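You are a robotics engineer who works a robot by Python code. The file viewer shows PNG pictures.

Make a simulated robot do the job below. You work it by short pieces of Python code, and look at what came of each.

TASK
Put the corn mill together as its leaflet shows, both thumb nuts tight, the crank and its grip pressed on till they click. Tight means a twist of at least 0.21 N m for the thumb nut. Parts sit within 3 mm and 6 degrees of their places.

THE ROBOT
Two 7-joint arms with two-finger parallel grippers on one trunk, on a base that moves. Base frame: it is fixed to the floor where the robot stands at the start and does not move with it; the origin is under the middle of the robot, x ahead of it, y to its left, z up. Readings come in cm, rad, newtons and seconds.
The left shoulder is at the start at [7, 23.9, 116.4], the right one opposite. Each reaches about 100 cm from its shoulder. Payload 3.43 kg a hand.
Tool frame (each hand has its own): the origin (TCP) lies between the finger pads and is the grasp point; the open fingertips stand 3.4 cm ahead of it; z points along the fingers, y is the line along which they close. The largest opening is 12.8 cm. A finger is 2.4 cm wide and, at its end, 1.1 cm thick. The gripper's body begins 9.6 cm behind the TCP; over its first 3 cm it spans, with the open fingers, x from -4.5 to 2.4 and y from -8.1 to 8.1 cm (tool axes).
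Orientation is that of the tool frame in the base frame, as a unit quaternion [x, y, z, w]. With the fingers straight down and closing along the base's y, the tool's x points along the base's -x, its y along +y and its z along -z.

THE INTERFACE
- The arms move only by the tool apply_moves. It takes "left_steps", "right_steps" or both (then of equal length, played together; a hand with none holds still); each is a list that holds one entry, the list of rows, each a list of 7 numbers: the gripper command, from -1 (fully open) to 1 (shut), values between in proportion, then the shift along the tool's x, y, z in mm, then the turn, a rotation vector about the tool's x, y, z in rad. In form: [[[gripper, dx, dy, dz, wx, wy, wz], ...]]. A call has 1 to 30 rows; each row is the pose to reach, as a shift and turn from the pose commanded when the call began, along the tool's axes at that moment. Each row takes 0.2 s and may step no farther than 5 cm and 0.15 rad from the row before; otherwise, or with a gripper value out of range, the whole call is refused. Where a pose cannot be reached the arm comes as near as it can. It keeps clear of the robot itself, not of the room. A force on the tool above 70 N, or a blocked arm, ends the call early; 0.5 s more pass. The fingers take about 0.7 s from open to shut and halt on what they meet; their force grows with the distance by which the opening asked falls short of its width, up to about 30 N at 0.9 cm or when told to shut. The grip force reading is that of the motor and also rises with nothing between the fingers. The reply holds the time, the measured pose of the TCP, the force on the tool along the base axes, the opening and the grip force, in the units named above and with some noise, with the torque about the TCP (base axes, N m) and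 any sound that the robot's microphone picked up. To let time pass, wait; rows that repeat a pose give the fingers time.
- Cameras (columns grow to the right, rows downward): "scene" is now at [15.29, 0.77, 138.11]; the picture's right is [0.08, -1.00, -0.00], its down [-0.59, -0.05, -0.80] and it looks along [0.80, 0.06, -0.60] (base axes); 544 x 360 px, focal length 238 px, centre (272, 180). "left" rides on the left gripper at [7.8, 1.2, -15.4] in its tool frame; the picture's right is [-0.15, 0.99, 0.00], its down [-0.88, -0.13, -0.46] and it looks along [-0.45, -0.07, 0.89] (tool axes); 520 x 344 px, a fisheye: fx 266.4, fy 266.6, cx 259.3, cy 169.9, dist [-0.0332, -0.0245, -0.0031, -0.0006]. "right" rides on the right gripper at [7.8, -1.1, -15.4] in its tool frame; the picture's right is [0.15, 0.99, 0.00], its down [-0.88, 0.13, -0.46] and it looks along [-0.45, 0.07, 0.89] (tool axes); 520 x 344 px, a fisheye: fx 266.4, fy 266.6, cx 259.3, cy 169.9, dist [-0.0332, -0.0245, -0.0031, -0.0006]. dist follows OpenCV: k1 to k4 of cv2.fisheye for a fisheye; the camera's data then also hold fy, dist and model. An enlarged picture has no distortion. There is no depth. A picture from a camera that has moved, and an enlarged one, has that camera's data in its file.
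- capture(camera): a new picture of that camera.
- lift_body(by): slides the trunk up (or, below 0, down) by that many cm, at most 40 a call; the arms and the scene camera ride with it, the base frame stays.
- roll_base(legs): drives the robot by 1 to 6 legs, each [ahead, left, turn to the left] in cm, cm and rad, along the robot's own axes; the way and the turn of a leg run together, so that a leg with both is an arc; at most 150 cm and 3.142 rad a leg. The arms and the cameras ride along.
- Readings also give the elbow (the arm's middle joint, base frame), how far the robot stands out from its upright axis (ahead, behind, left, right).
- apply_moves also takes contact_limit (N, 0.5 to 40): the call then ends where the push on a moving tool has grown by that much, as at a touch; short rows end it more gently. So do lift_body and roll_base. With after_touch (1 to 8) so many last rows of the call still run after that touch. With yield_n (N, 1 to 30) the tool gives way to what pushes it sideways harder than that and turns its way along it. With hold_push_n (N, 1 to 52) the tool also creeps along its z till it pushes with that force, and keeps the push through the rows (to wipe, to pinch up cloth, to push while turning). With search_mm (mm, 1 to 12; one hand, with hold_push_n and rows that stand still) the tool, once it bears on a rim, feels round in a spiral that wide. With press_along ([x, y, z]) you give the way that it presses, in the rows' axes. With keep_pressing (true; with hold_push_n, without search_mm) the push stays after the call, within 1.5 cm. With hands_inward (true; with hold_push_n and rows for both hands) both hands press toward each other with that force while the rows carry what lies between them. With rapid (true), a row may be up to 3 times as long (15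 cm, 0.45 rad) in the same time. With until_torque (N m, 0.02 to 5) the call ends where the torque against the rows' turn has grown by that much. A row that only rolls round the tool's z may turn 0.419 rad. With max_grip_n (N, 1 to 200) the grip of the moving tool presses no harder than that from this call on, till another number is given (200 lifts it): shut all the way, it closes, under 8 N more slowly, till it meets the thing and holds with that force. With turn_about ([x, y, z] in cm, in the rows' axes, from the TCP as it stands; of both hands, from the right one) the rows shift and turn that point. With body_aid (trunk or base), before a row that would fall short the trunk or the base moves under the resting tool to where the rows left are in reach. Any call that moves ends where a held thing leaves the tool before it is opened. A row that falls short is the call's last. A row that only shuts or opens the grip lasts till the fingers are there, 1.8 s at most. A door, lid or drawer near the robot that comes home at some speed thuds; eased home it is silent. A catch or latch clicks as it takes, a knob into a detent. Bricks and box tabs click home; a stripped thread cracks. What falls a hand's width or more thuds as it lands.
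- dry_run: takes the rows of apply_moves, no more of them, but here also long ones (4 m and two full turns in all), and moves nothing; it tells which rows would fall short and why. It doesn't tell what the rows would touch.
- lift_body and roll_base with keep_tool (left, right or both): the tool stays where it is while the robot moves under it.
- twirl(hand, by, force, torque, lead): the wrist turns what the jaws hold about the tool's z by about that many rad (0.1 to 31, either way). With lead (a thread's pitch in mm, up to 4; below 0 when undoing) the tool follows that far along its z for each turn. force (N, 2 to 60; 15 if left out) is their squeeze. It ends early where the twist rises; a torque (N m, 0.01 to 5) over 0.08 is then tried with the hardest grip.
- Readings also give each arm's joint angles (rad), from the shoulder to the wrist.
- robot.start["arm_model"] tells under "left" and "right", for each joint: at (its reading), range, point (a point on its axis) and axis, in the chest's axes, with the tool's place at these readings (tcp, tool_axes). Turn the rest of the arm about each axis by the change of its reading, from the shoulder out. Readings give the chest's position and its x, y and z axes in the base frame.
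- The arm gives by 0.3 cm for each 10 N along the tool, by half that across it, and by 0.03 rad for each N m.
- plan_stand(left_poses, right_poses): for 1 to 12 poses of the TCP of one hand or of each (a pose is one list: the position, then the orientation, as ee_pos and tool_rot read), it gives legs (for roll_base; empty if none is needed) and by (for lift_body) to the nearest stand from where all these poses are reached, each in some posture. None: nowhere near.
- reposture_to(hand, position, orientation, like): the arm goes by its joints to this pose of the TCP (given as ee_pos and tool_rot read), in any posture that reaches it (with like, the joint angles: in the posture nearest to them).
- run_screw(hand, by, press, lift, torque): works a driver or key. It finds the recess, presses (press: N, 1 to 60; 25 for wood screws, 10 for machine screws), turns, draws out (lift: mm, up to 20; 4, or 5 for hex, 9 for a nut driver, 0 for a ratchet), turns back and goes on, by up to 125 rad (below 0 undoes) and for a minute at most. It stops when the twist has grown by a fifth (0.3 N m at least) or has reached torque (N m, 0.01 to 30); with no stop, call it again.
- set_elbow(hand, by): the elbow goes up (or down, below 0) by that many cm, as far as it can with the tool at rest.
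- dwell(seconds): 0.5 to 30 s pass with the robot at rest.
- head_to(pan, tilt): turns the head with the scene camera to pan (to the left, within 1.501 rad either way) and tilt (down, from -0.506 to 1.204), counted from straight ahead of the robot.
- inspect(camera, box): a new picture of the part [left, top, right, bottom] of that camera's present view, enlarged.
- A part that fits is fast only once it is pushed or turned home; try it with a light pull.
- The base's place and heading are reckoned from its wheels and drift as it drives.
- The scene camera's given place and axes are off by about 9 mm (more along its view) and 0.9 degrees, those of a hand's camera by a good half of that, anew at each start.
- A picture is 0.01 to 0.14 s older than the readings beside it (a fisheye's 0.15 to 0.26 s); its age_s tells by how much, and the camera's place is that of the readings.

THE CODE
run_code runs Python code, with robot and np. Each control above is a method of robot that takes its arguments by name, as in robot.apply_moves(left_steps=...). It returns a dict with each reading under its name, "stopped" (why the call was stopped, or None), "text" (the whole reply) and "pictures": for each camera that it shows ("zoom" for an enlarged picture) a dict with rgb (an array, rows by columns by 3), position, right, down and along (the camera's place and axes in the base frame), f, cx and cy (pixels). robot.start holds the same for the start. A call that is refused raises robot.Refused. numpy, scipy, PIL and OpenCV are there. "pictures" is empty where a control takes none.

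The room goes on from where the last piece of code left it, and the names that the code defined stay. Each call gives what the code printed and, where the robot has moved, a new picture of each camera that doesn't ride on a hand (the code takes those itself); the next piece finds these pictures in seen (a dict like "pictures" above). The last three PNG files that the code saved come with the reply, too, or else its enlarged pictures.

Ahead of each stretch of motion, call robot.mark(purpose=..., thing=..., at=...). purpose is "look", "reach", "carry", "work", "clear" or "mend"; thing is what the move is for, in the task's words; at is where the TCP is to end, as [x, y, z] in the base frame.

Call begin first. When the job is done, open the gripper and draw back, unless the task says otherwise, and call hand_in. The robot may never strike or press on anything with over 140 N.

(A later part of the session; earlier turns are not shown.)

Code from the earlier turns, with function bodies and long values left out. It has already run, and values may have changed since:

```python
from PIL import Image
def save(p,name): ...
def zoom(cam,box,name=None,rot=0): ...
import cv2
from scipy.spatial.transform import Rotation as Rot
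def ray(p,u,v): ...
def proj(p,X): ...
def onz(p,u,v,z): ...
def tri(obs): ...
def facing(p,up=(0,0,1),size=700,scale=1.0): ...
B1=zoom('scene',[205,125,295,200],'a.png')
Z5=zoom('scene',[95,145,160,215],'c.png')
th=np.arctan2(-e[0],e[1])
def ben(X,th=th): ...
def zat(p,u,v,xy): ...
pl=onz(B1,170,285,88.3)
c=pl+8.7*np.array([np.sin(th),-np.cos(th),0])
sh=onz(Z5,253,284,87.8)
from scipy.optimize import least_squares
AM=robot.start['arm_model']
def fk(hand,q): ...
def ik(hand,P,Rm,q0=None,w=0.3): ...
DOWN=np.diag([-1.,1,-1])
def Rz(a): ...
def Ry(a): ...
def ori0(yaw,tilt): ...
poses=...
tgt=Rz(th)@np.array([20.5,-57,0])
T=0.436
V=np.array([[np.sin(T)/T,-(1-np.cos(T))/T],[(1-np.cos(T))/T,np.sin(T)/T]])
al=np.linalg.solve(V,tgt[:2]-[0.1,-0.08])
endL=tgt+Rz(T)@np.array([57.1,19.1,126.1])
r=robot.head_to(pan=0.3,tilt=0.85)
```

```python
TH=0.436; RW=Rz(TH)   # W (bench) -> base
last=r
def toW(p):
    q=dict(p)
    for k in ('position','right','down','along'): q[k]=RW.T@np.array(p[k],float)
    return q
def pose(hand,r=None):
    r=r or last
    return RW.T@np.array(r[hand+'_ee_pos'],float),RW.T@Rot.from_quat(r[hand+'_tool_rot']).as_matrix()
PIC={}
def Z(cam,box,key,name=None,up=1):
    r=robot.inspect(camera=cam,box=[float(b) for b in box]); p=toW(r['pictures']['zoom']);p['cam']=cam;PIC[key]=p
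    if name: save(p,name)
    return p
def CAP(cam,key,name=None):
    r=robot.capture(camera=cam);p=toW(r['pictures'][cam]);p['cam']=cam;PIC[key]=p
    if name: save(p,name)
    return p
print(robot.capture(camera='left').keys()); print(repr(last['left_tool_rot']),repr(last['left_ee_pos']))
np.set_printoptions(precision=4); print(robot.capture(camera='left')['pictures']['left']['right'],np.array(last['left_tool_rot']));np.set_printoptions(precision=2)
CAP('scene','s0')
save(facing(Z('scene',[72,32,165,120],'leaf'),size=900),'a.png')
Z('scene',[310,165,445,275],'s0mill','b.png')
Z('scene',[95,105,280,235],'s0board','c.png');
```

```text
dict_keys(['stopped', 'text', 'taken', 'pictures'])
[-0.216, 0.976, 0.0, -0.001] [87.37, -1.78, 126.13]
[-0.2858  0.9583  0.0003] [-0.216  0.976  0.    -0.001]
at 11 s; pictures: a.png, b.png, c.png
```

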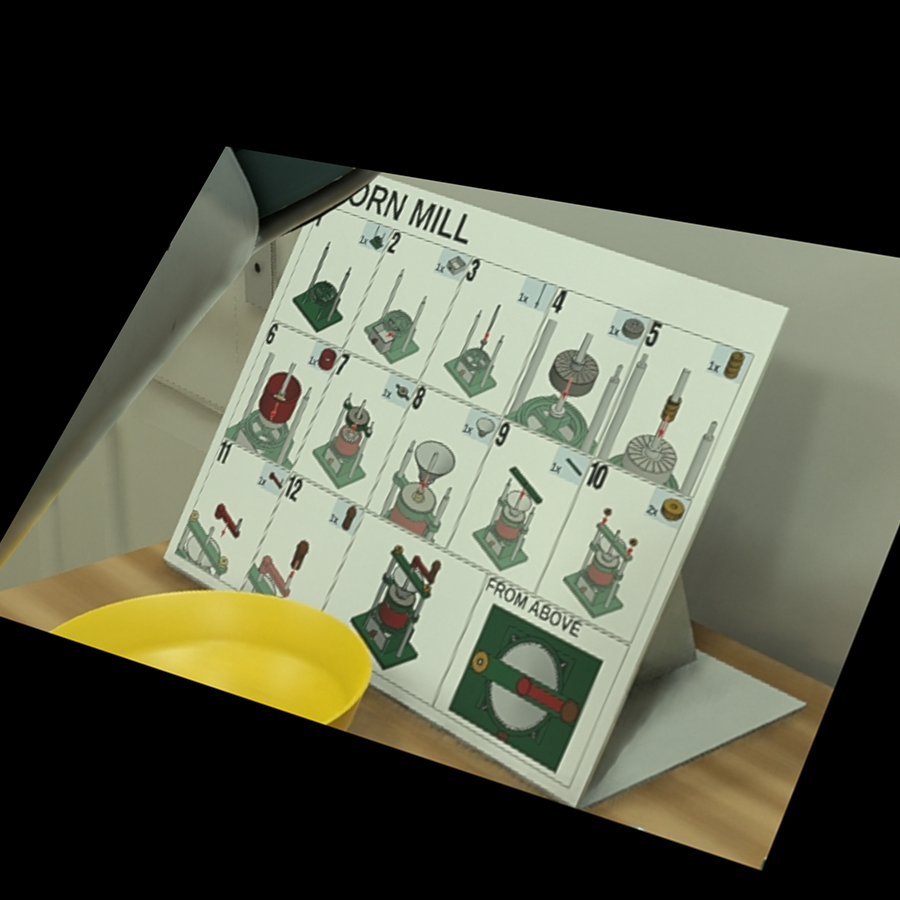

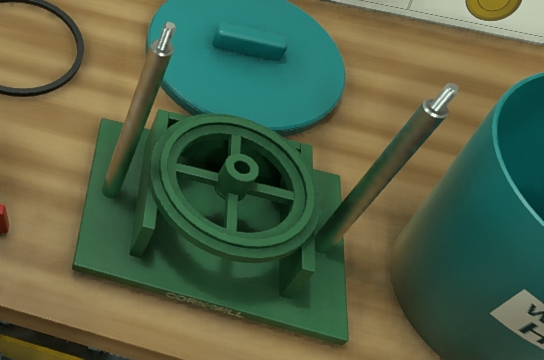

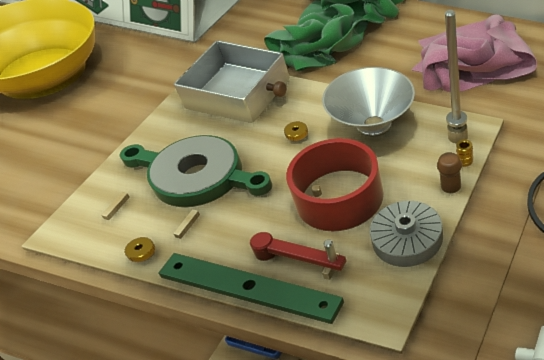

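```python
CAP('left','l0','a.png');CAP('right','r0','b.png')
save(facing(Z('scene',[74,40,122,75],'leaf1'),size=800),'c.png')
```

```text
at 11 s; pictures: a.png, b.png, c.png
```

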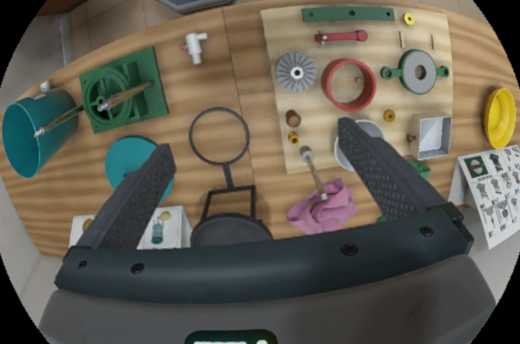

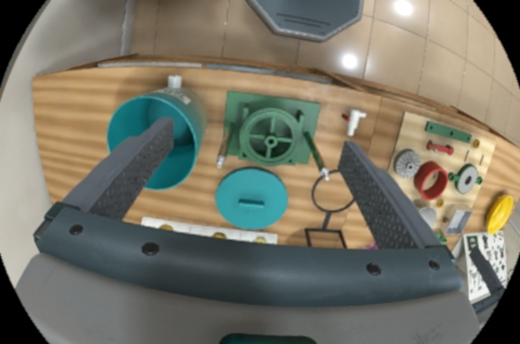

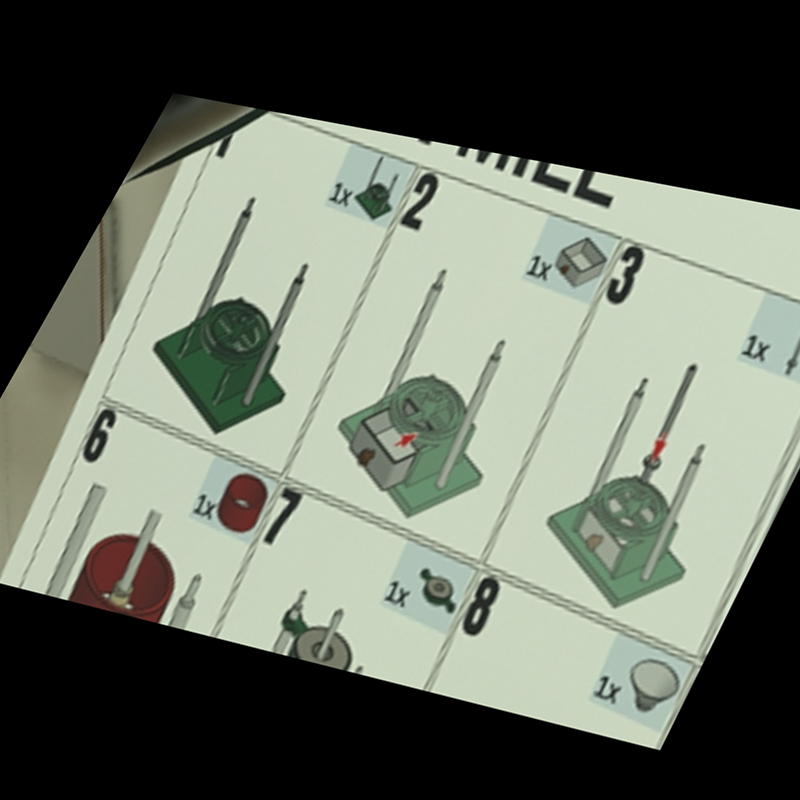

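```python
Z('right',[210,85,335,190],'r0mill','a.png')
Z('left',[265,0,405,140],'l0a','b.png')
Z('left',[365,5,465,165],'l0b','c.png');
```

```text
at 11 s; pictures: a.png, b.png, c.png
```

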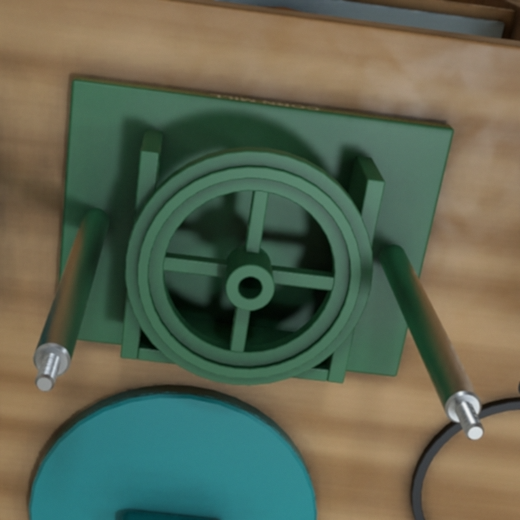

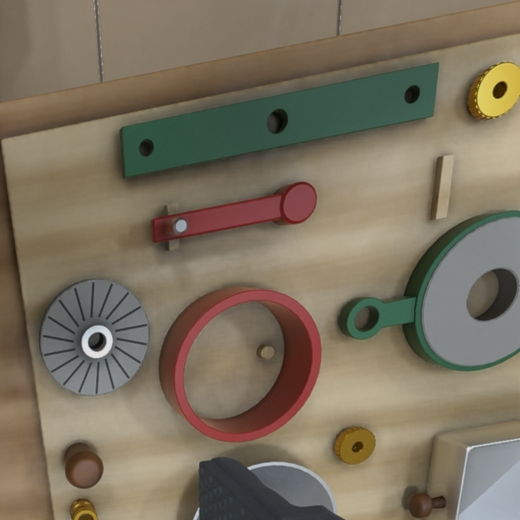

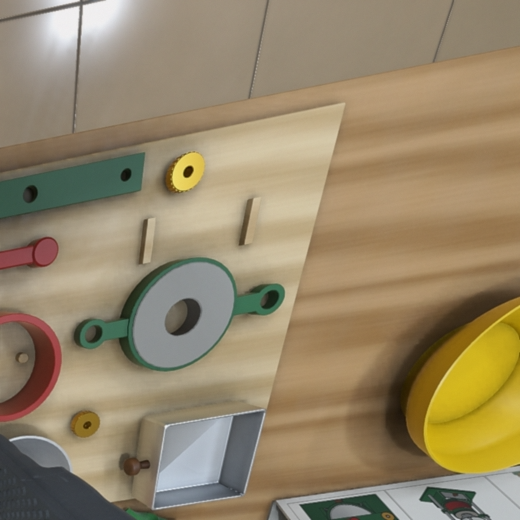

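```python
P=PIC
rough={}
def T(n,*o):
    X,e=tri([(P[k],u,v) for k,u,v in o]);rough[n]=X;print(n,X,e)
T('studL',('s0mill',170,25),('r0mill',475,432))
T('studR',('s0mill',452,88),('r0mill',44,383))
T('shL',('s0mill',162,48),('r0mill',464,407))
T('shR',('s0mill',436,109),('r0mill',52,359))
T('bear',('s0mill',240.5,167),('r0mill',249.5,288))
T('brL',('s0board',177,265.5),('l0a',412,94))
T('brM',('s0board',249.5,284.5),('l0a',277,121))
T('brR',('s0board',323,304.5),('l0a',146,148))
T('nut1',('s0board',139,247),('l0a',499.5,90))
T('nut2',('s0board',296,129),('l0a',357,446))
T('hub',('s0board',261,239),('l0a',298.5,202))
T('pin',('s0board',328,243),('l0a',180,226))
T('burr',('s0board',405,219),('l0a',97,341))
T('earR',('s0board',258,178),('l0a',366,317))
T('earL',('s0board',131,152),('l0b',270,298))
T('ub',('s0board',192,163),('l0b',183,316))
T('ring',('s0board',333,170),('l0a',248,365))
T('grip',('s0board',448,157),('l0a',85,470))
def box_at(cam,X,half=None,rad=None):
    p=toW(robot.capture(camera=cam)['pictures'][cam]); uv=proj(p,X)[0]
    h,w=p['rgb'].shape[:2]
    if rad is not None: half=max(rad/np.linalg.norm(np.array(X)-p['position'])*p['f'],6)
    b=[max(0,uv[0]-half),max(0,uv[1]-half),min(w,uv[0]+half),min(h,uv[1]+half)]
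    if not(0<uv[0]<w and 0<uv[1]<h): return None
    return b
def ZA(cam,X,rad,key,name=None):
    b=box_at(cam,X,rad=rad)
    return None if b is None else Z(cam,b,key,name)
def ortho(p,X,half,n=240):
    g=(np.arange(n)-(n-1)/2)*2*half/n
    V_,U_=np.meshgrid(-g,-g)
    pts=np.stack([X[0]+U_,X[1]+V_,np.full_like(U_,X[2])],-1).reshape(-1,3)
    uv=proj(p,pts).reshape(n,n,2).astype(np.float32)
    return cv2.remap(np.asarray(p['rgb']).astype(np.uint8),uv[...,0],uv[...,1],cv2.INTER_CUBIC)
for cam in ('scene','left','right'):
    tiles=[]
    for n in ['studL','studR','bear','brL','brM','brR','nut1','nut2','hub','pin','burr','earR','earL','ub','ring']:
        rad={'ring':7,'ub':6,'bear':6,'burr':5}.get(n,3.5)
        p=ZA(cam,rough[n],rad,cam[0]+'0_'+n)
        im=np.zeros((240,240,3),np.uint8) if p is None else ortho(p,rough[n],rad if rad>4 else 2.5)
        cv2.putText(im,n,(2,14),0,0.5,(255,255,255),1);tiles.append(im)
    Image.fromarray(np.vstack([np.hstack(tiles[i:i+5]) for i in (0,5,10)])).save(cam+'.png')
```

```text
studL [ 74.09 -60.54 108.95] [0.49, 0.49]
studR [ 74.71 -78.64 108.23] [0.41, 0.41]
shL [ 74.06 -60.51 106.65] [0.45, 0.45]
shR [ 74.54 -78.59 106.18] [0.4, 0.4]
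bear [ 74.42 -69.41  94.75] [0.52, 0.52]
brL [64.88 -9.36 90.18] [0.64, 0.64]
brM [ 65.1  -17.92  90.09] [0.5, 0.5]
brR [ 65.3  -26.36  89.88] [0.47, 0.47]
nut1 [65.54 -4.17 90.58] [0.61, 0.61]
nut2 [ 87.21 -11.35  91.23] [0.4, 0.4]
hub [ 69.92 -16.89  91.62] [0.49, 0.49]
pin [ 70.2  -25.25  93.81] [0.43, 0.43]
burr [ 76.47 -30.98  92.64] [0.31, 0.31]
earR [ 77.72 -11.86  91.83] [0.48, 0.48]
earL [77.06  5.16 91.57] [0.69, 0.69]
ub [77.42 -3.27 91.95] [0.59, 0.59]
ring [ 79.33 -21.13  94.5 ] [0.26, 0.26]
grip [ 84.97 -32.89  94.74] [0.22, 0.22]
at 11 s; pictures: scene.png, left.png, right.png
```

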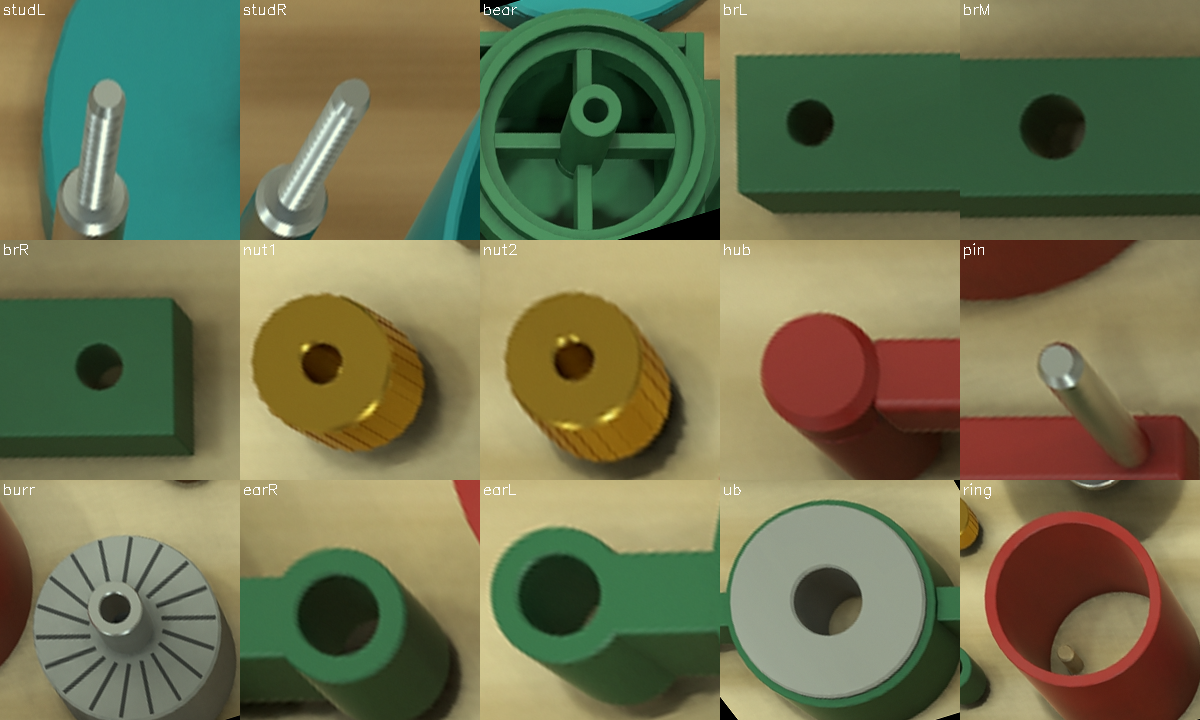

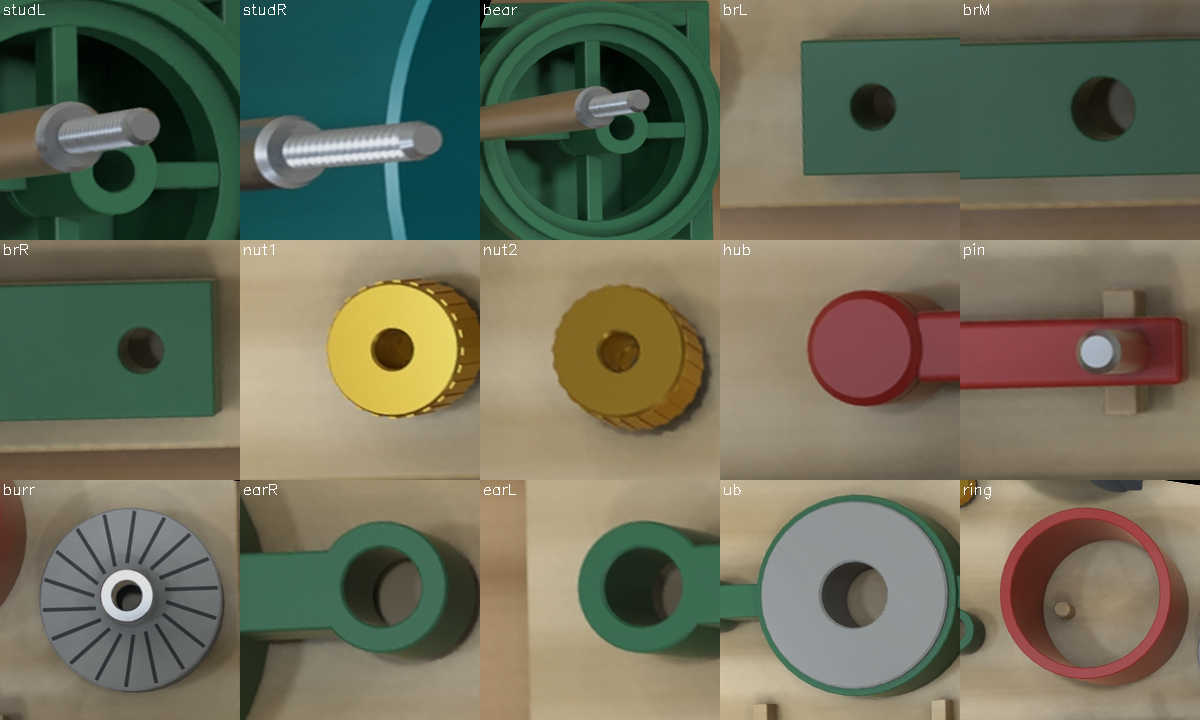

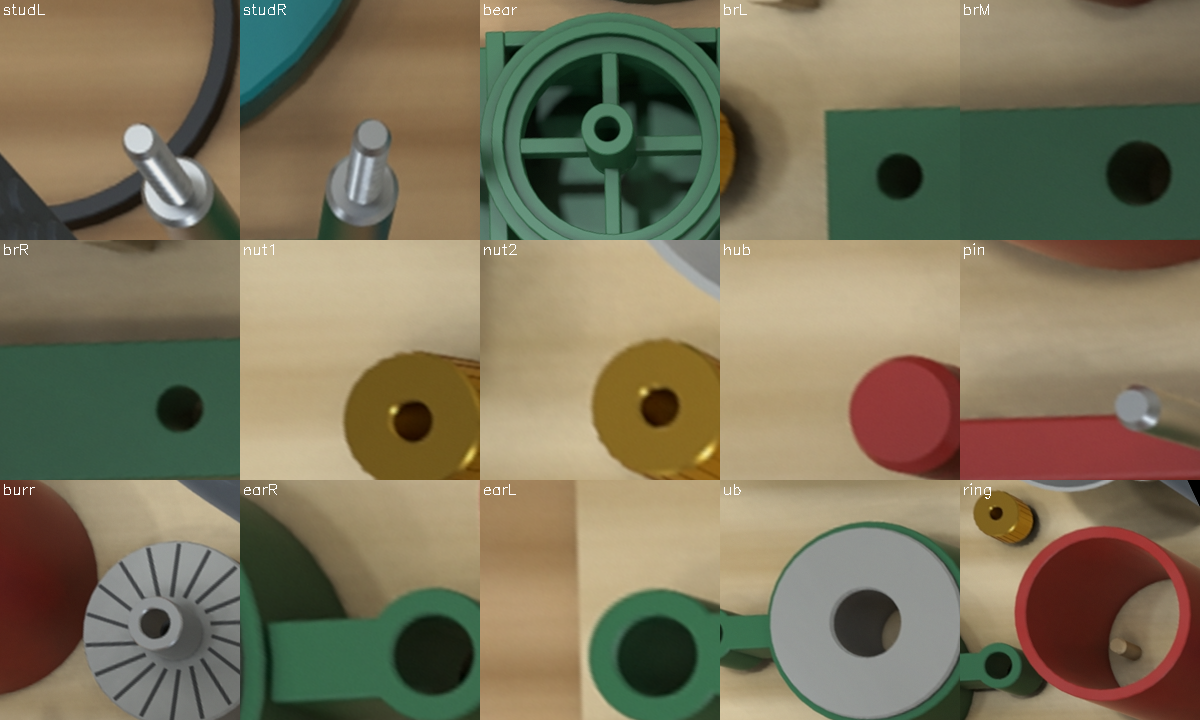

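```python
from scipy.ndimage import map_coordinates, gaussian_filter1d
def samp(p,pts):
    uv=proj(p,pts.reshape(-1,3)); im=np.asarray(p['rgb']).astype(float)
    return np.stack([map_coordinates(im[...,c],[uv[:,1],uv[:,0]],order=1,mode='nearest') for c in range(3)],-1).reshape(pts.shape[:-1]+(3,))
def fitc(p,X,r,w=0.08,arc=(0,360),fixr=False,it=2):
    X=np.array(X,float); an=np.radians(np.linspace(arc[0],arc[1],90,endpoint=False)); D=np.stack([np.cos(an),np.sin(an),0*an],1)
    for _ in range(it):
        rs=np.linspace(r-w,r+w,41); pts=X+D[:,None,:]*rs[None,:,None]
        g=np.linalg.norm(gaussian_filter1d(samp(p,pts),3,axis=1,order=1,mode='nearest'),axis=2)
        k=g.argmax(1); ok=(k>1)&(k<39); E=(X+D*rs[k][:,None])[ok]
        if ok.sum()<10: return X,r,9
        s=least_squares(lambda c:np.r_[np.hypot(E[:,0]-c[0],E[:,1]-c[1])-(r if fixr else c[2]),1e-3*(c[2]-r)],[X[0],X[1],r],loss='soft_l1',f_scale=0.01)
        X[:2]=s.x[:2]; r=s.x[2]
    return X,r,float(np.median(np.abs(s.fun)))
names=['studL','studR','bear','brL','brM','brR','nut1','nut2','hub','pin','burr','earR','earL','ub','ring']
RAD=dict(studL=None,studR=None,bear=0.62,brL=.48,brM=.67,brR=.48,nut1=.42,nut2=.42,hub=None,pin=None,burr=.65,earR=.85,earL=.85,ub=4.65,ring=5.05)
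px=dict(s=[(107,95),(354,94),(595.5,110),(810,122.5),(1052.5,126.5),(99,366.5),(321,363),(573.5,360),(817,367),(1057,360),(114.5,607),(337.5,615),(559.5,595),(827,599.5),(1073,599)],
l=[(143,126),(427,139),(621,128),(873,107),(1103,108),(141,350.5),(392.5,349),(618,351),(863,349),(1098,351),(126.5,595),(381.5,587),(644,587),(854,595),(1085,593)],
r=[(138.5,139),(371.5,135),(607,129),(899.5,176),(1138.5,173),(179.5,408.5),(412.5,421),(659.5,407),(900,412),(1131,408),(155,623),(433,654),(657,656),(866,622),(1103,614)])
OBS=[]
for c in 'slr':
    for i,n in enumerate(names):
        half={'ring':7,'ub':6,'bear':6,'burr':5}.get(n,2.5); x,y=px[c][i]; x-=240*(i%5); y-=240*(i//5)
        X=rough[n]+np.array([-(y-119.5),-(x-119.5),0])*2*half/240; p=P[c+'0_'+n]
        if RAD[n]:
            X2,r_,e=fitc(p,X,RAD[n],w=0.15 if RAD[n]>3 else 0.1); print(c,n,(X2-X)[:2],round(r_,3),round(e,3)); 
            if np.linalg.norm(X2-X)<0.08: X=X2
        OBS.append((c+'0_'+n,n,*proj(p,X)[0]))
CAL={c:np.zeros(6) for c in ('scene','left','right')}
def cor(p,cal=None):
    c=(cal or CAL)[p['cam']]; A=np.stack([p['right'],p['down'],p['along']],1)
    B=A@Rot.from_rotvec(c[3:6]).as_matrix(); q=dict(p)
    q['position']=p['position']+A@c[:3]; q['right'],q['down'],q['along']=B.T; return q
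PTS={}
def BA(extra=None,verbose=True,sig=0.03):
    ns=sorted({o[1] for o in OBS}); cams=['scene','left','right']
    x0=np.r_[np.concatenate([CAL[c] for c in cams]),np.concatenate([PTS.get(n,rough.get(n)) for n in ns])]
    def un(x): return {c:x[6*i:6*i+6] for i,c in enumerate(cams)},{n:x[18+3*i:21+3*i] for i,n in enumerate(ns)}
    def f(x):
        cal,pt=un(x); res=[]
        for k,n,u,v in OBS:
            q=cor(P[k],cal); o,d=ray(q,u,v); w=pt[n]-o; res+=list((w-d*(w@d))/sig)
        for c in cams:
            s=1 if c=='scene' else .6; res+=list(cal[c][:3]/(np.array([.5,.5,.8])*s))+list(cal[c][3:]/(0.01*s))
        for a,b in [('studL','studR'),('brL','brM'),('brM','brR'),('nut1','nut2'),('earL','earR')]: res.append((pt[a][2]-pt[b][2])/0.02)
        L=lambda a,b:np.linalg.norm(pt[a]-pt[b])
        res+=[(L('studL','studR')-L('brL','brR'))/.02,(L('studL','studR')-L('earL','earR'))/.02]+list(((pt['studL']+pt['studR'])/2-pt['bear'])[:2]/.02)
        if extra: res+=extra(cal,pt)
        return np.array(res)
    s=least_squares(f,x0,loss='soft_l1',f_scale=2); cal,pt=un(s.x); CAL.update(cal); PTS.update(pt)
    sd=np.sqrt(np.diag(np.linalg.pinv(s.jac.T@s.jac)))
    if verbose:
        for i,c in enumerate(cams): print(c,cal[c][:3],np.degrees(cal[c][3:]),'sd',sd[6*i:6*i+3],np.degrees(sd[6*i+3:6*i+6]))
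        e=np.linalg.norm(s.fun[:3*len(OBS)].reshape(-1,3),axis=1)*sig
        for i,n in enumerate(ns): print(n,pt[n],'sd',sd[18+3*i:21+3*i],'res',[round(float(e[j]),2) for j,o in enumerate(OBS) if o[1]==n])
BA()
```

```text
s bear [-0.    0.02] 0.623 0.006
s brL [-0.    0.01] 0.484 0.005
s brM [0. 0.] 0.678 0.005
s brR [0.   0.01] 0.486 0.005
s nut1 [-0.   -0.01] 0.42 0.005
s nut2 [-0.01  0.  ] 0.413 0.009
s burr [-0.05  0.  ] 0.636 0.014
s earR [-0.   -0.01] 0.847 0.005
s earL [0.01 0.01] 0.85 0.005
s ub [-0.03  0.06] 4.803 0.021
s ring [0.01 0.04] 5.132 0.014
l bear [ 0.04 -0.01] 0.627 0.005
l brL [0.01 0.01] 0.485 0.005
l brM [-0.01 -0.  ] 0.68 0.005
l brR [0.01 0.02] 0.49 0.005
l nut1 [-0.01  0.01] 0.45 0.0
l nut2 [-0. -0.] 0.44 0.009
l burr [-0.    0.01] 0.654 0.001
l earR [0.01 0.01] 0.864 0.005
l earL [0.01 0.02] 0.821 0.005
l ub [ 0.03 -0.  ] 4.664 0.009
l ring [0.04 0.04] 4.969 0.016
r bear [0.03 0.02] 0.639 0.007
r brL [-0.    0.01] 0.476 0.005
r brM [-0.01  0.01] 0.674 0.005
r brR [0.   0.01] 0.484 0.005
r nut1 [-0. -0.] 0.411 0.01
r nut2 [-0. -0.] 0.4 0.01
r burr [-0.    0.01] 0.625 0.01
r earR [-0.01 -0.01] 0.835 0.006
r earL [0. 0.] 0.836 0.006
r ub [-0.04  0.01] 4.786 0.019
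r ring [0.05 0.06] 5.112 0.012
scene [ 0.43  0.71 -0.46] [-0.19  0.03 -0.75] sd [0.25 0.29 0.38] [0.13 0.17 0.18]
left [ 0.01  0.06 -0.18] [-0.21  0.54  0.16] sd [0.28 0.23 0.33] [0.14 0.13 0.21]
right [0.18 0.14 0.18] [-0.13 -0.46  0.21] sd [0.29 0.23 0.33] [0.12 0.14 0.21]
bear [ 74.3  -69.98  94.78] sd [0.29 0.28 0.59] res [0.01, 0.01, 0.01]
brL [64.95 -7.64 87.03] sd [0.33 0.53 0.67] res [0.0, 0.0, 0.01]
brM [ 65.18 -16.64  87.03] sd [0.31 0.45 0.67] res [0.01, 0.01, 0.0]
brR [ 65.41 -25.65  87.03] sd [0.29 0.37 0.67] res [0.0, 0.0, 0.0]
burr [ 77.31 -30.31  89.36] sd [0.33 0.34 0.64] res [0.01, 0.01, 0.0]
earL [78.09  8.48 87.79] sd [0.41 0.69 0.67] res [0.01, 0.01, 0.01]
earR [78.85 -9.52 87.79] sd [0.38 0.52 0.67] res [0.01, 0.02, 0.0]
hub [ 70.3  -15.47  88.47] sd [0.32 0.46 0.66] res [0.02, 0.01, 0.02]
nut1 [65.59 -1.99 87.38] sd [0.34 0.59 0.67] res [0.01, 0.02, 0.0]
nut2 [89.04 -8.95 87.38] sd [0.45 0.53 0.67] res [0.01, 0.01, 0.0]
pin [ 70.53 -24.45  91.28] sd [0.31 0.38 0.63] res [0.01, 0.03, 0.04]
ring [ 80.65 -19.65  91.18] sd [0.36 0.43 0.63] res [0.01, 0.01, 0.01]
studL [ 74.17 -60.97 108.63] sd [0.28 0.23 0.47] res [0.01, 0.02, 0.01]
studR [ 74.44 -78.98 108.64] sd [0.3  0.34 0.47] res [0.01, 0.01, 0.01]
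ub [78.44 -0.55 88.23] sd [0.39 0.61 0.67] res [0.03, 0.03, 0.01]
at 11 s; pictures: none, as the robot has not moved
```

```python
def up(p,name,s=2):
    Image.fromarray(np.asarray(p['rgb']).astype(np.uint8)).resize((p['rgb'].shape[1]*s,p['rgb'].shape[0]*s),Image.BICUBIC).save(name)
Xd=[91,2,88]
up(ZA('scene',Xd,9,'s0_dr'),'a.png');up(ZA('left',Xd,8,'l0_dr'),'b.png');up(ZA('right',Xd,8,'r0_dr'),'c.png')
```

```text
at 11 s; pictures: a.png, b.png, c.png
```

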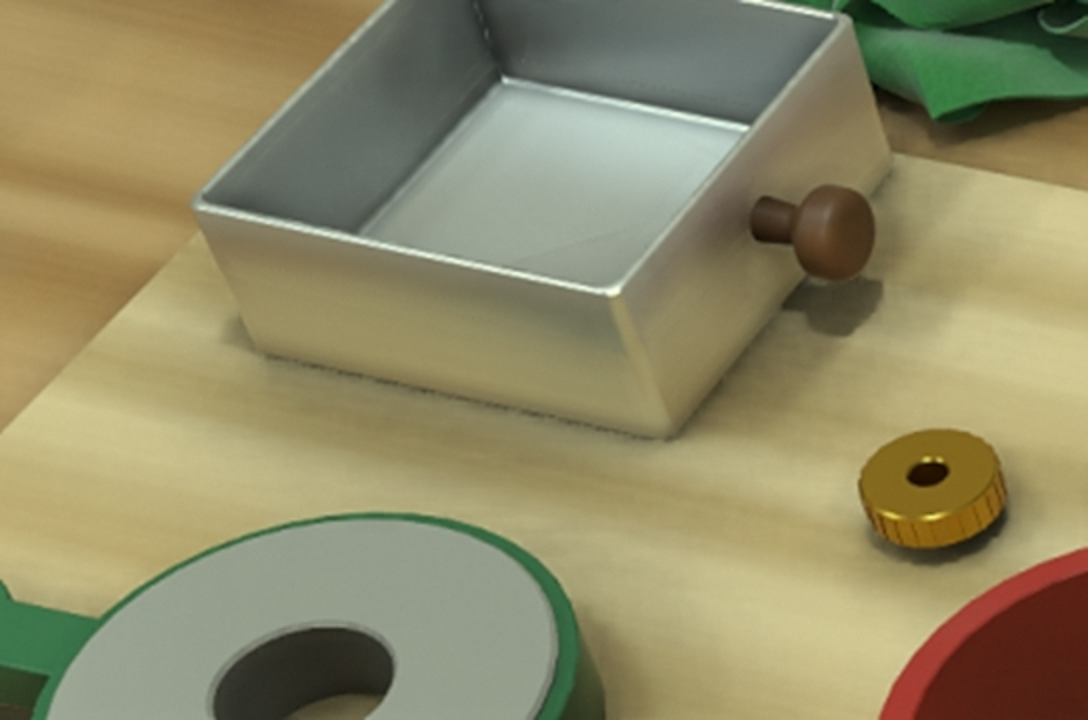

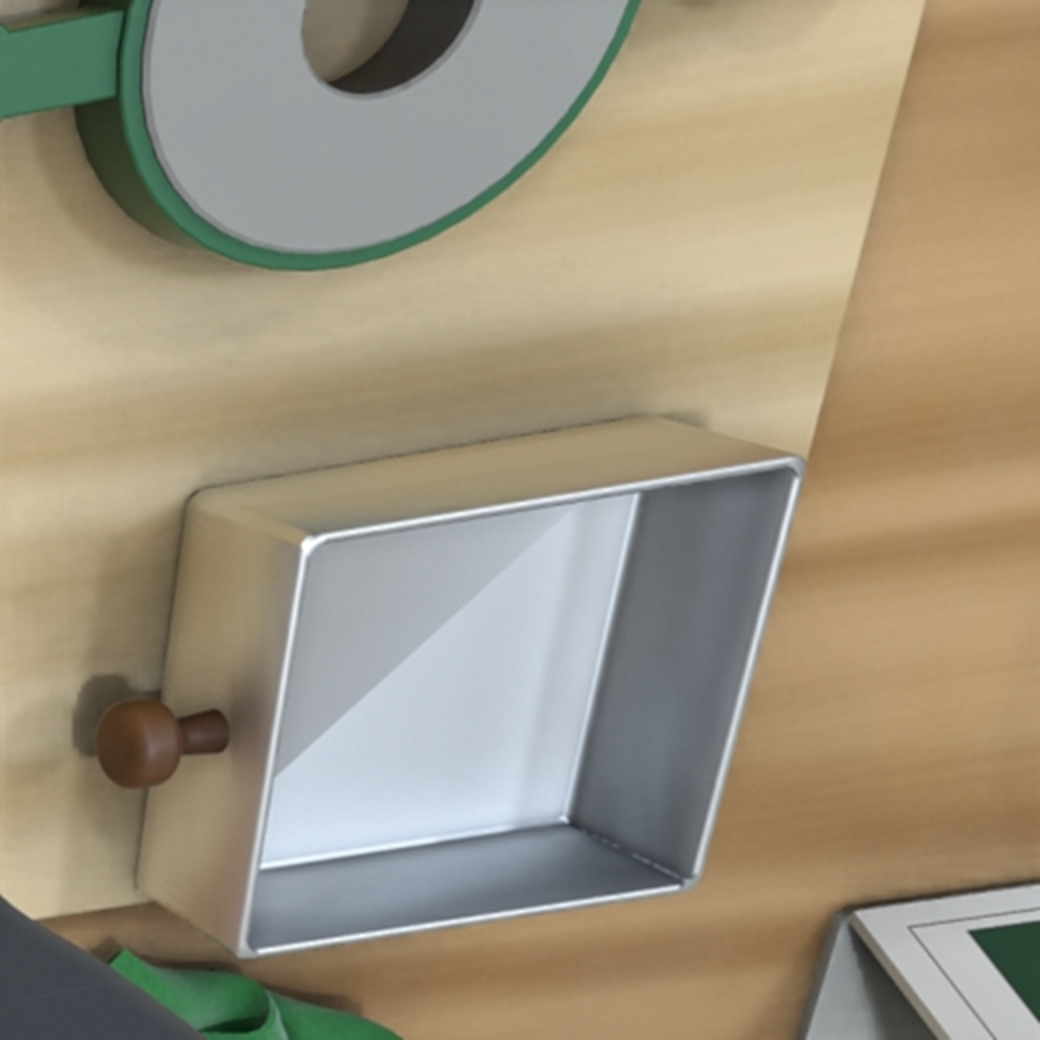

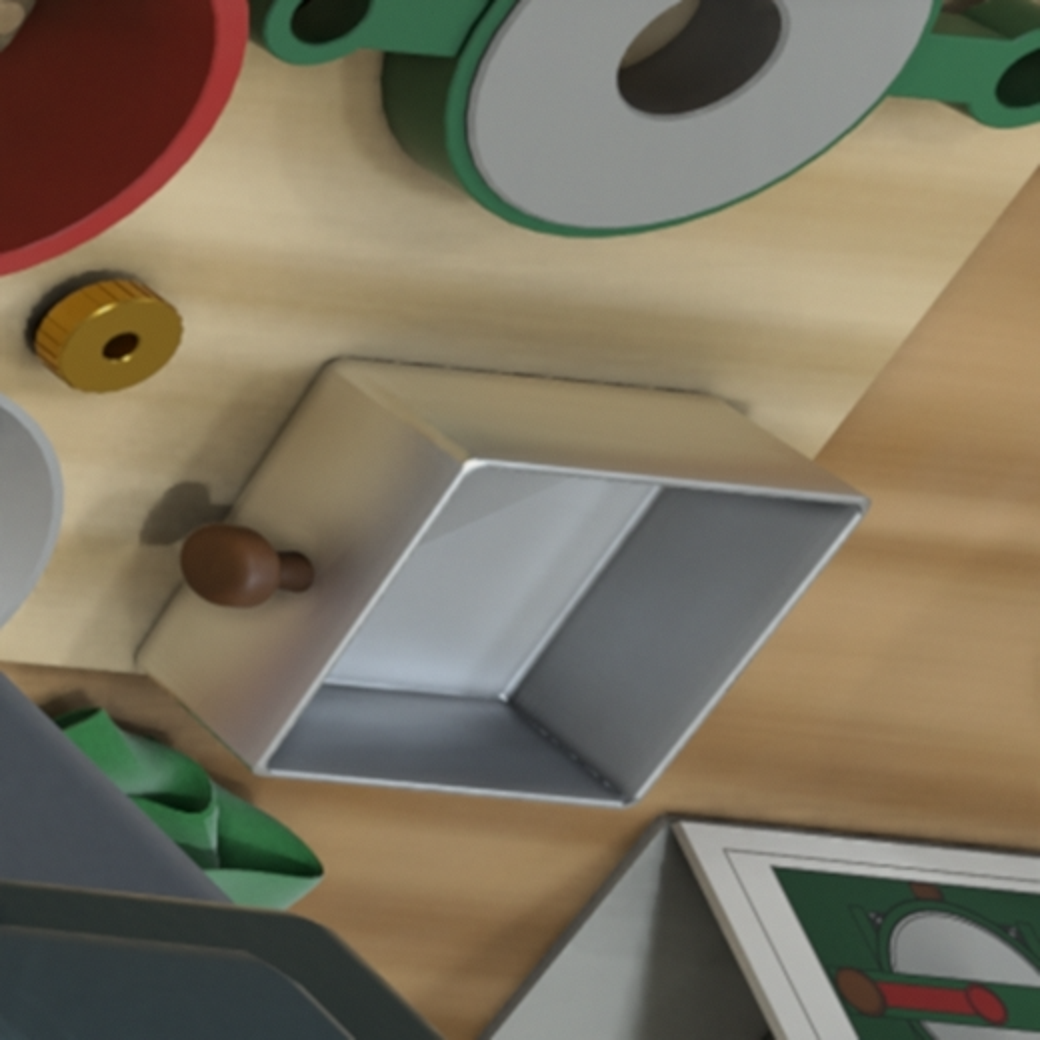

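```python
Xb=[73,-70,89]
up(ZA('scene',Xb,10,'s0_bay'),'a.png');up(ZA('left',Xb,11,'l0_bay'),'b.png');up(ZA('right',Xb,12,'r0_bay'),'c.png')
```

```text
at 11 s; pictures: a.png, b.png, c.png
```

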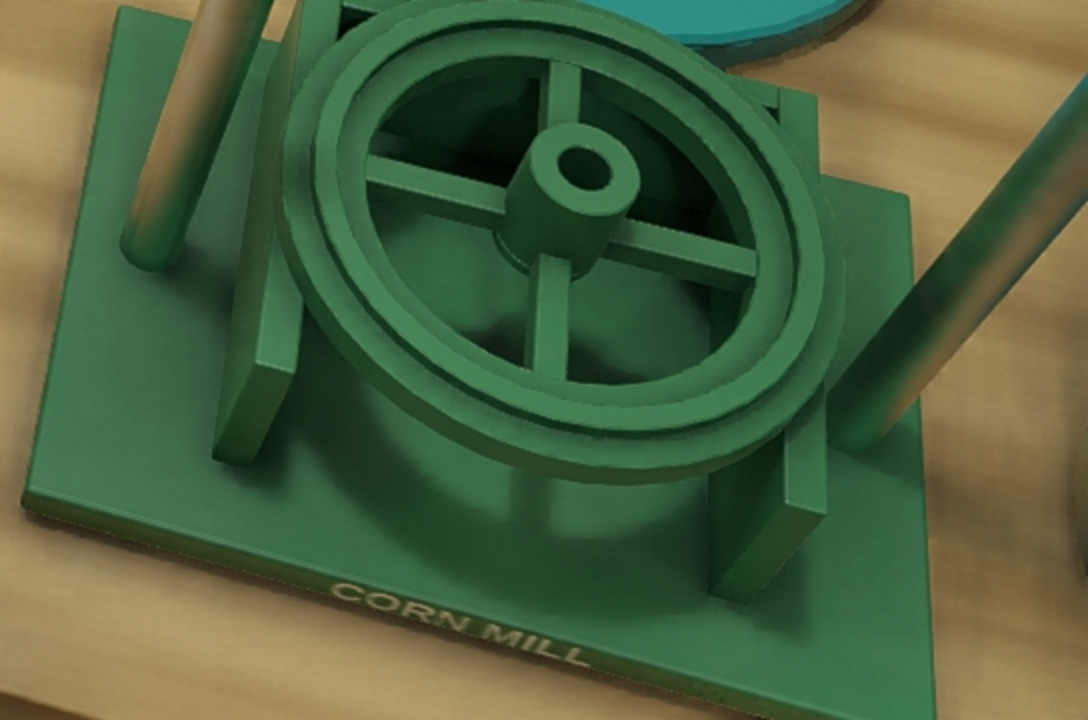

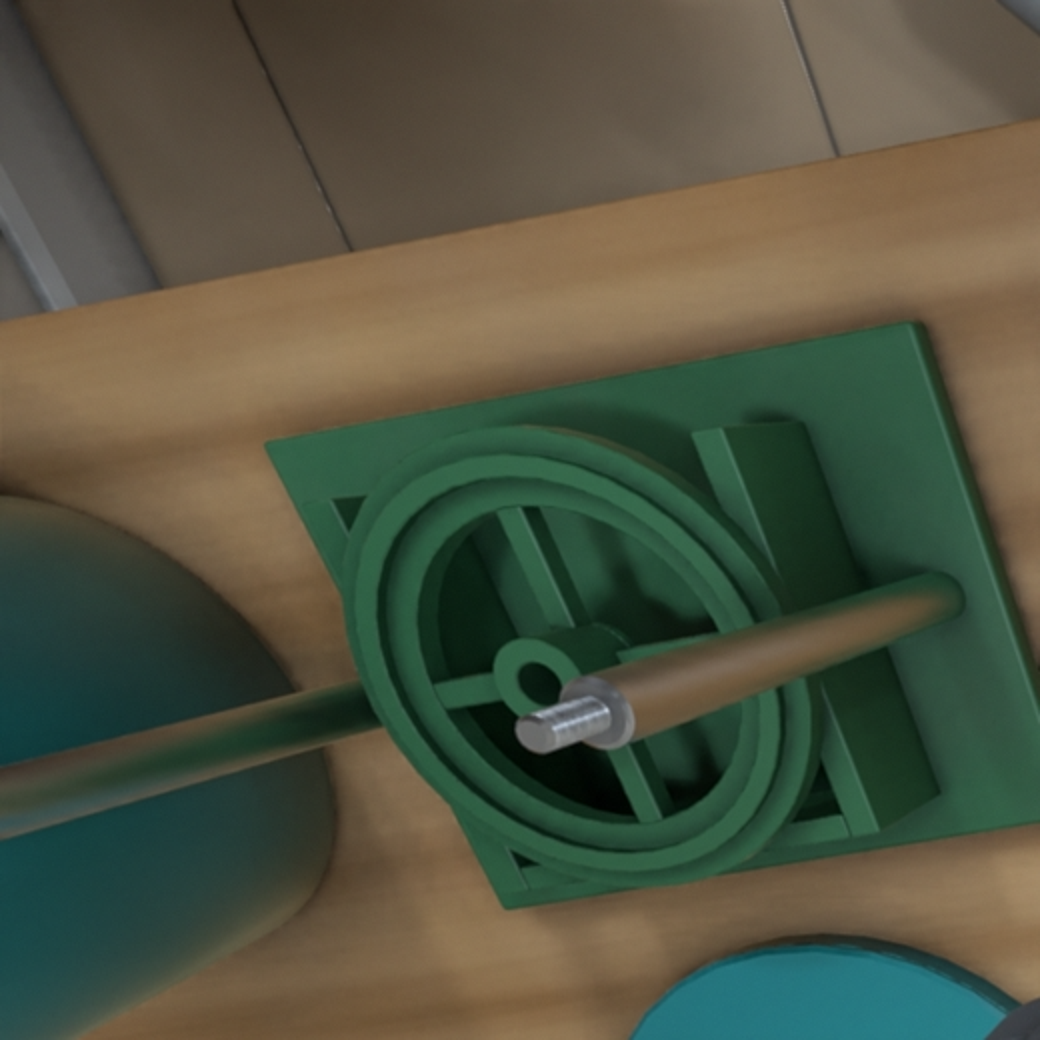

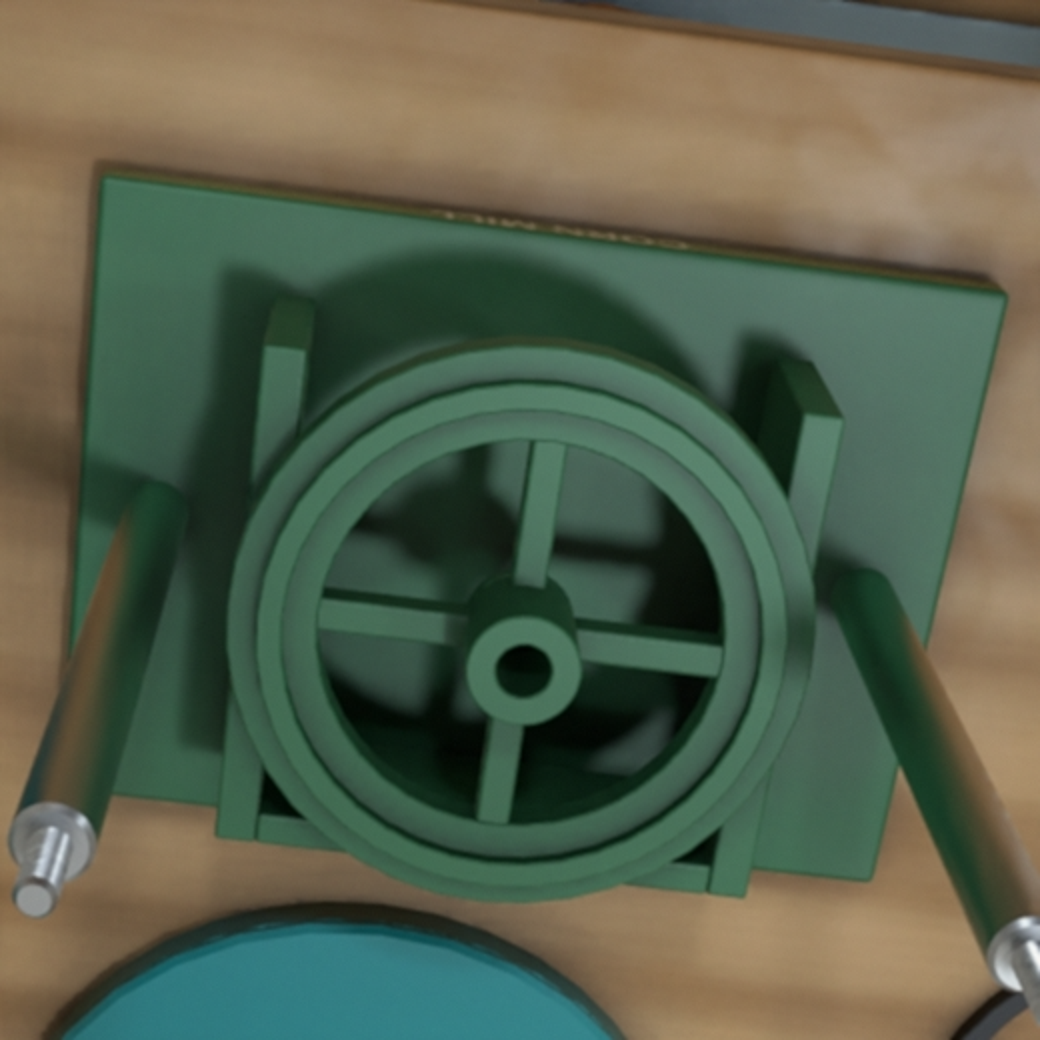

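```python
def A(n,*o,s=2,keep=True):
    oo=[(k,(u+.5)/s-.5,(v+.5)/s-.5) for k,u,v in o]
    X,e=tri([(cor(P[k]),u,v) for k,u,v in oo]);print(n,X,e)
    if keep:
        PTS[n]=X
        for k,u,v in oo: OBS.append((k,n,u,v))
    return X
A('drFN',('s0_dr',617,297),('l0_dr',302,535),('r0_dr',466,457))  # knob side, near
A('drFF',('s0_dr',848,13),('l0_dr',240,959),('r0_dr',252,774))
A('drBN',('s0_dr',188,206),('l0_dr',808,455),('r0_dr',876,498))
A('drBF',('l0_dr',699,887),('r0_dr',633,806))
A('drFNb',('s0_dr',671,439),('l0_dr',188,490),('r0_dr',331,357))
A('wLo',('s0_bay',256,362),('l0_bay',722,428),('r0_bay',843,418))
A('wLi',('s0_bay',294,372),('l0_bay',692,433),('r0_bay',804,414))
A('wRi',('s0_bay',786,503),('l0_bay',332,500),('r0_bay',307,350))
A('wRo',('s0_bay',826,514),('r0_bay',264,345))
A('wLob',('s0_bay',213,457),('l0_bay',803,421),('r0_bay',811,363))
A('plFL',('s0_bay',25,490),('l0_bay',917,322),('r0_bay',1005,295))
A('plFR',('l0_bay',265,443),('r0_bay',104,177))
A('plBL',('s0_bay',118,6),('r0_bay',872,880))
A('bwR',('s0_bay',779,109),('r0_bay',259,814))
A('bwL',('s0_bay',342,8),('l0_bay',843,816),('r0_bay',713,865))
up(ZA('scene',[95,-29,95],13,'s0_sh'),'a.png');up(ZA('left',[95,-29,95],11,'l0_sh'),'b.png');up(ZA('right',[94,-25,90],12,'r0_sh'),'c.png')
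```

```text
drFN [89.28 -1.89 90.38] [0.02, 0.04, 0.03]
drFF [100.04  -1.41  90.36] [0.05, 0.03, 0.03]
drBN [89.01  8.99 90.43] [0.04, 0.03, 0.03]
drBF [99.72  9.48 90.28] [0.01, 0.01]
drFNb [89.23 -1.97 86.27] [0.02, 0.03, 0.03]
wLo [ 68.45 -63.51  91.75] [0.02, 0.01, 0.02]
wLi [ 68.46 -64.41  91.78] [0.01, 0.02, 0.01]
wRi [ 68.61 -75.7   91.78] [0.03, 0.02, 0.02]
wRo [ 68.63 -76.63  91.74] [0.01, 0.01]
wLob [ 68.43 -63.51  86.72] [0.02, 0.05, 0.04]
plFL [ 66.26 -59.11  86.28] [0.05, 0.07, 0.05]
plFR [ 66.51 -80.99  86.5 ] [0.01, 0.01]
plBL [ 82.08 -58.86  86.41] [0.01, 0.01]
bwR [ 79.97 -75.48  91.84] [0.02, 0.02]
bwL [ 79.85 -64.3   91.71] [0.05, 0.06, 0.05]
at 11 s; pictures: a.png, b.png, c.png
```

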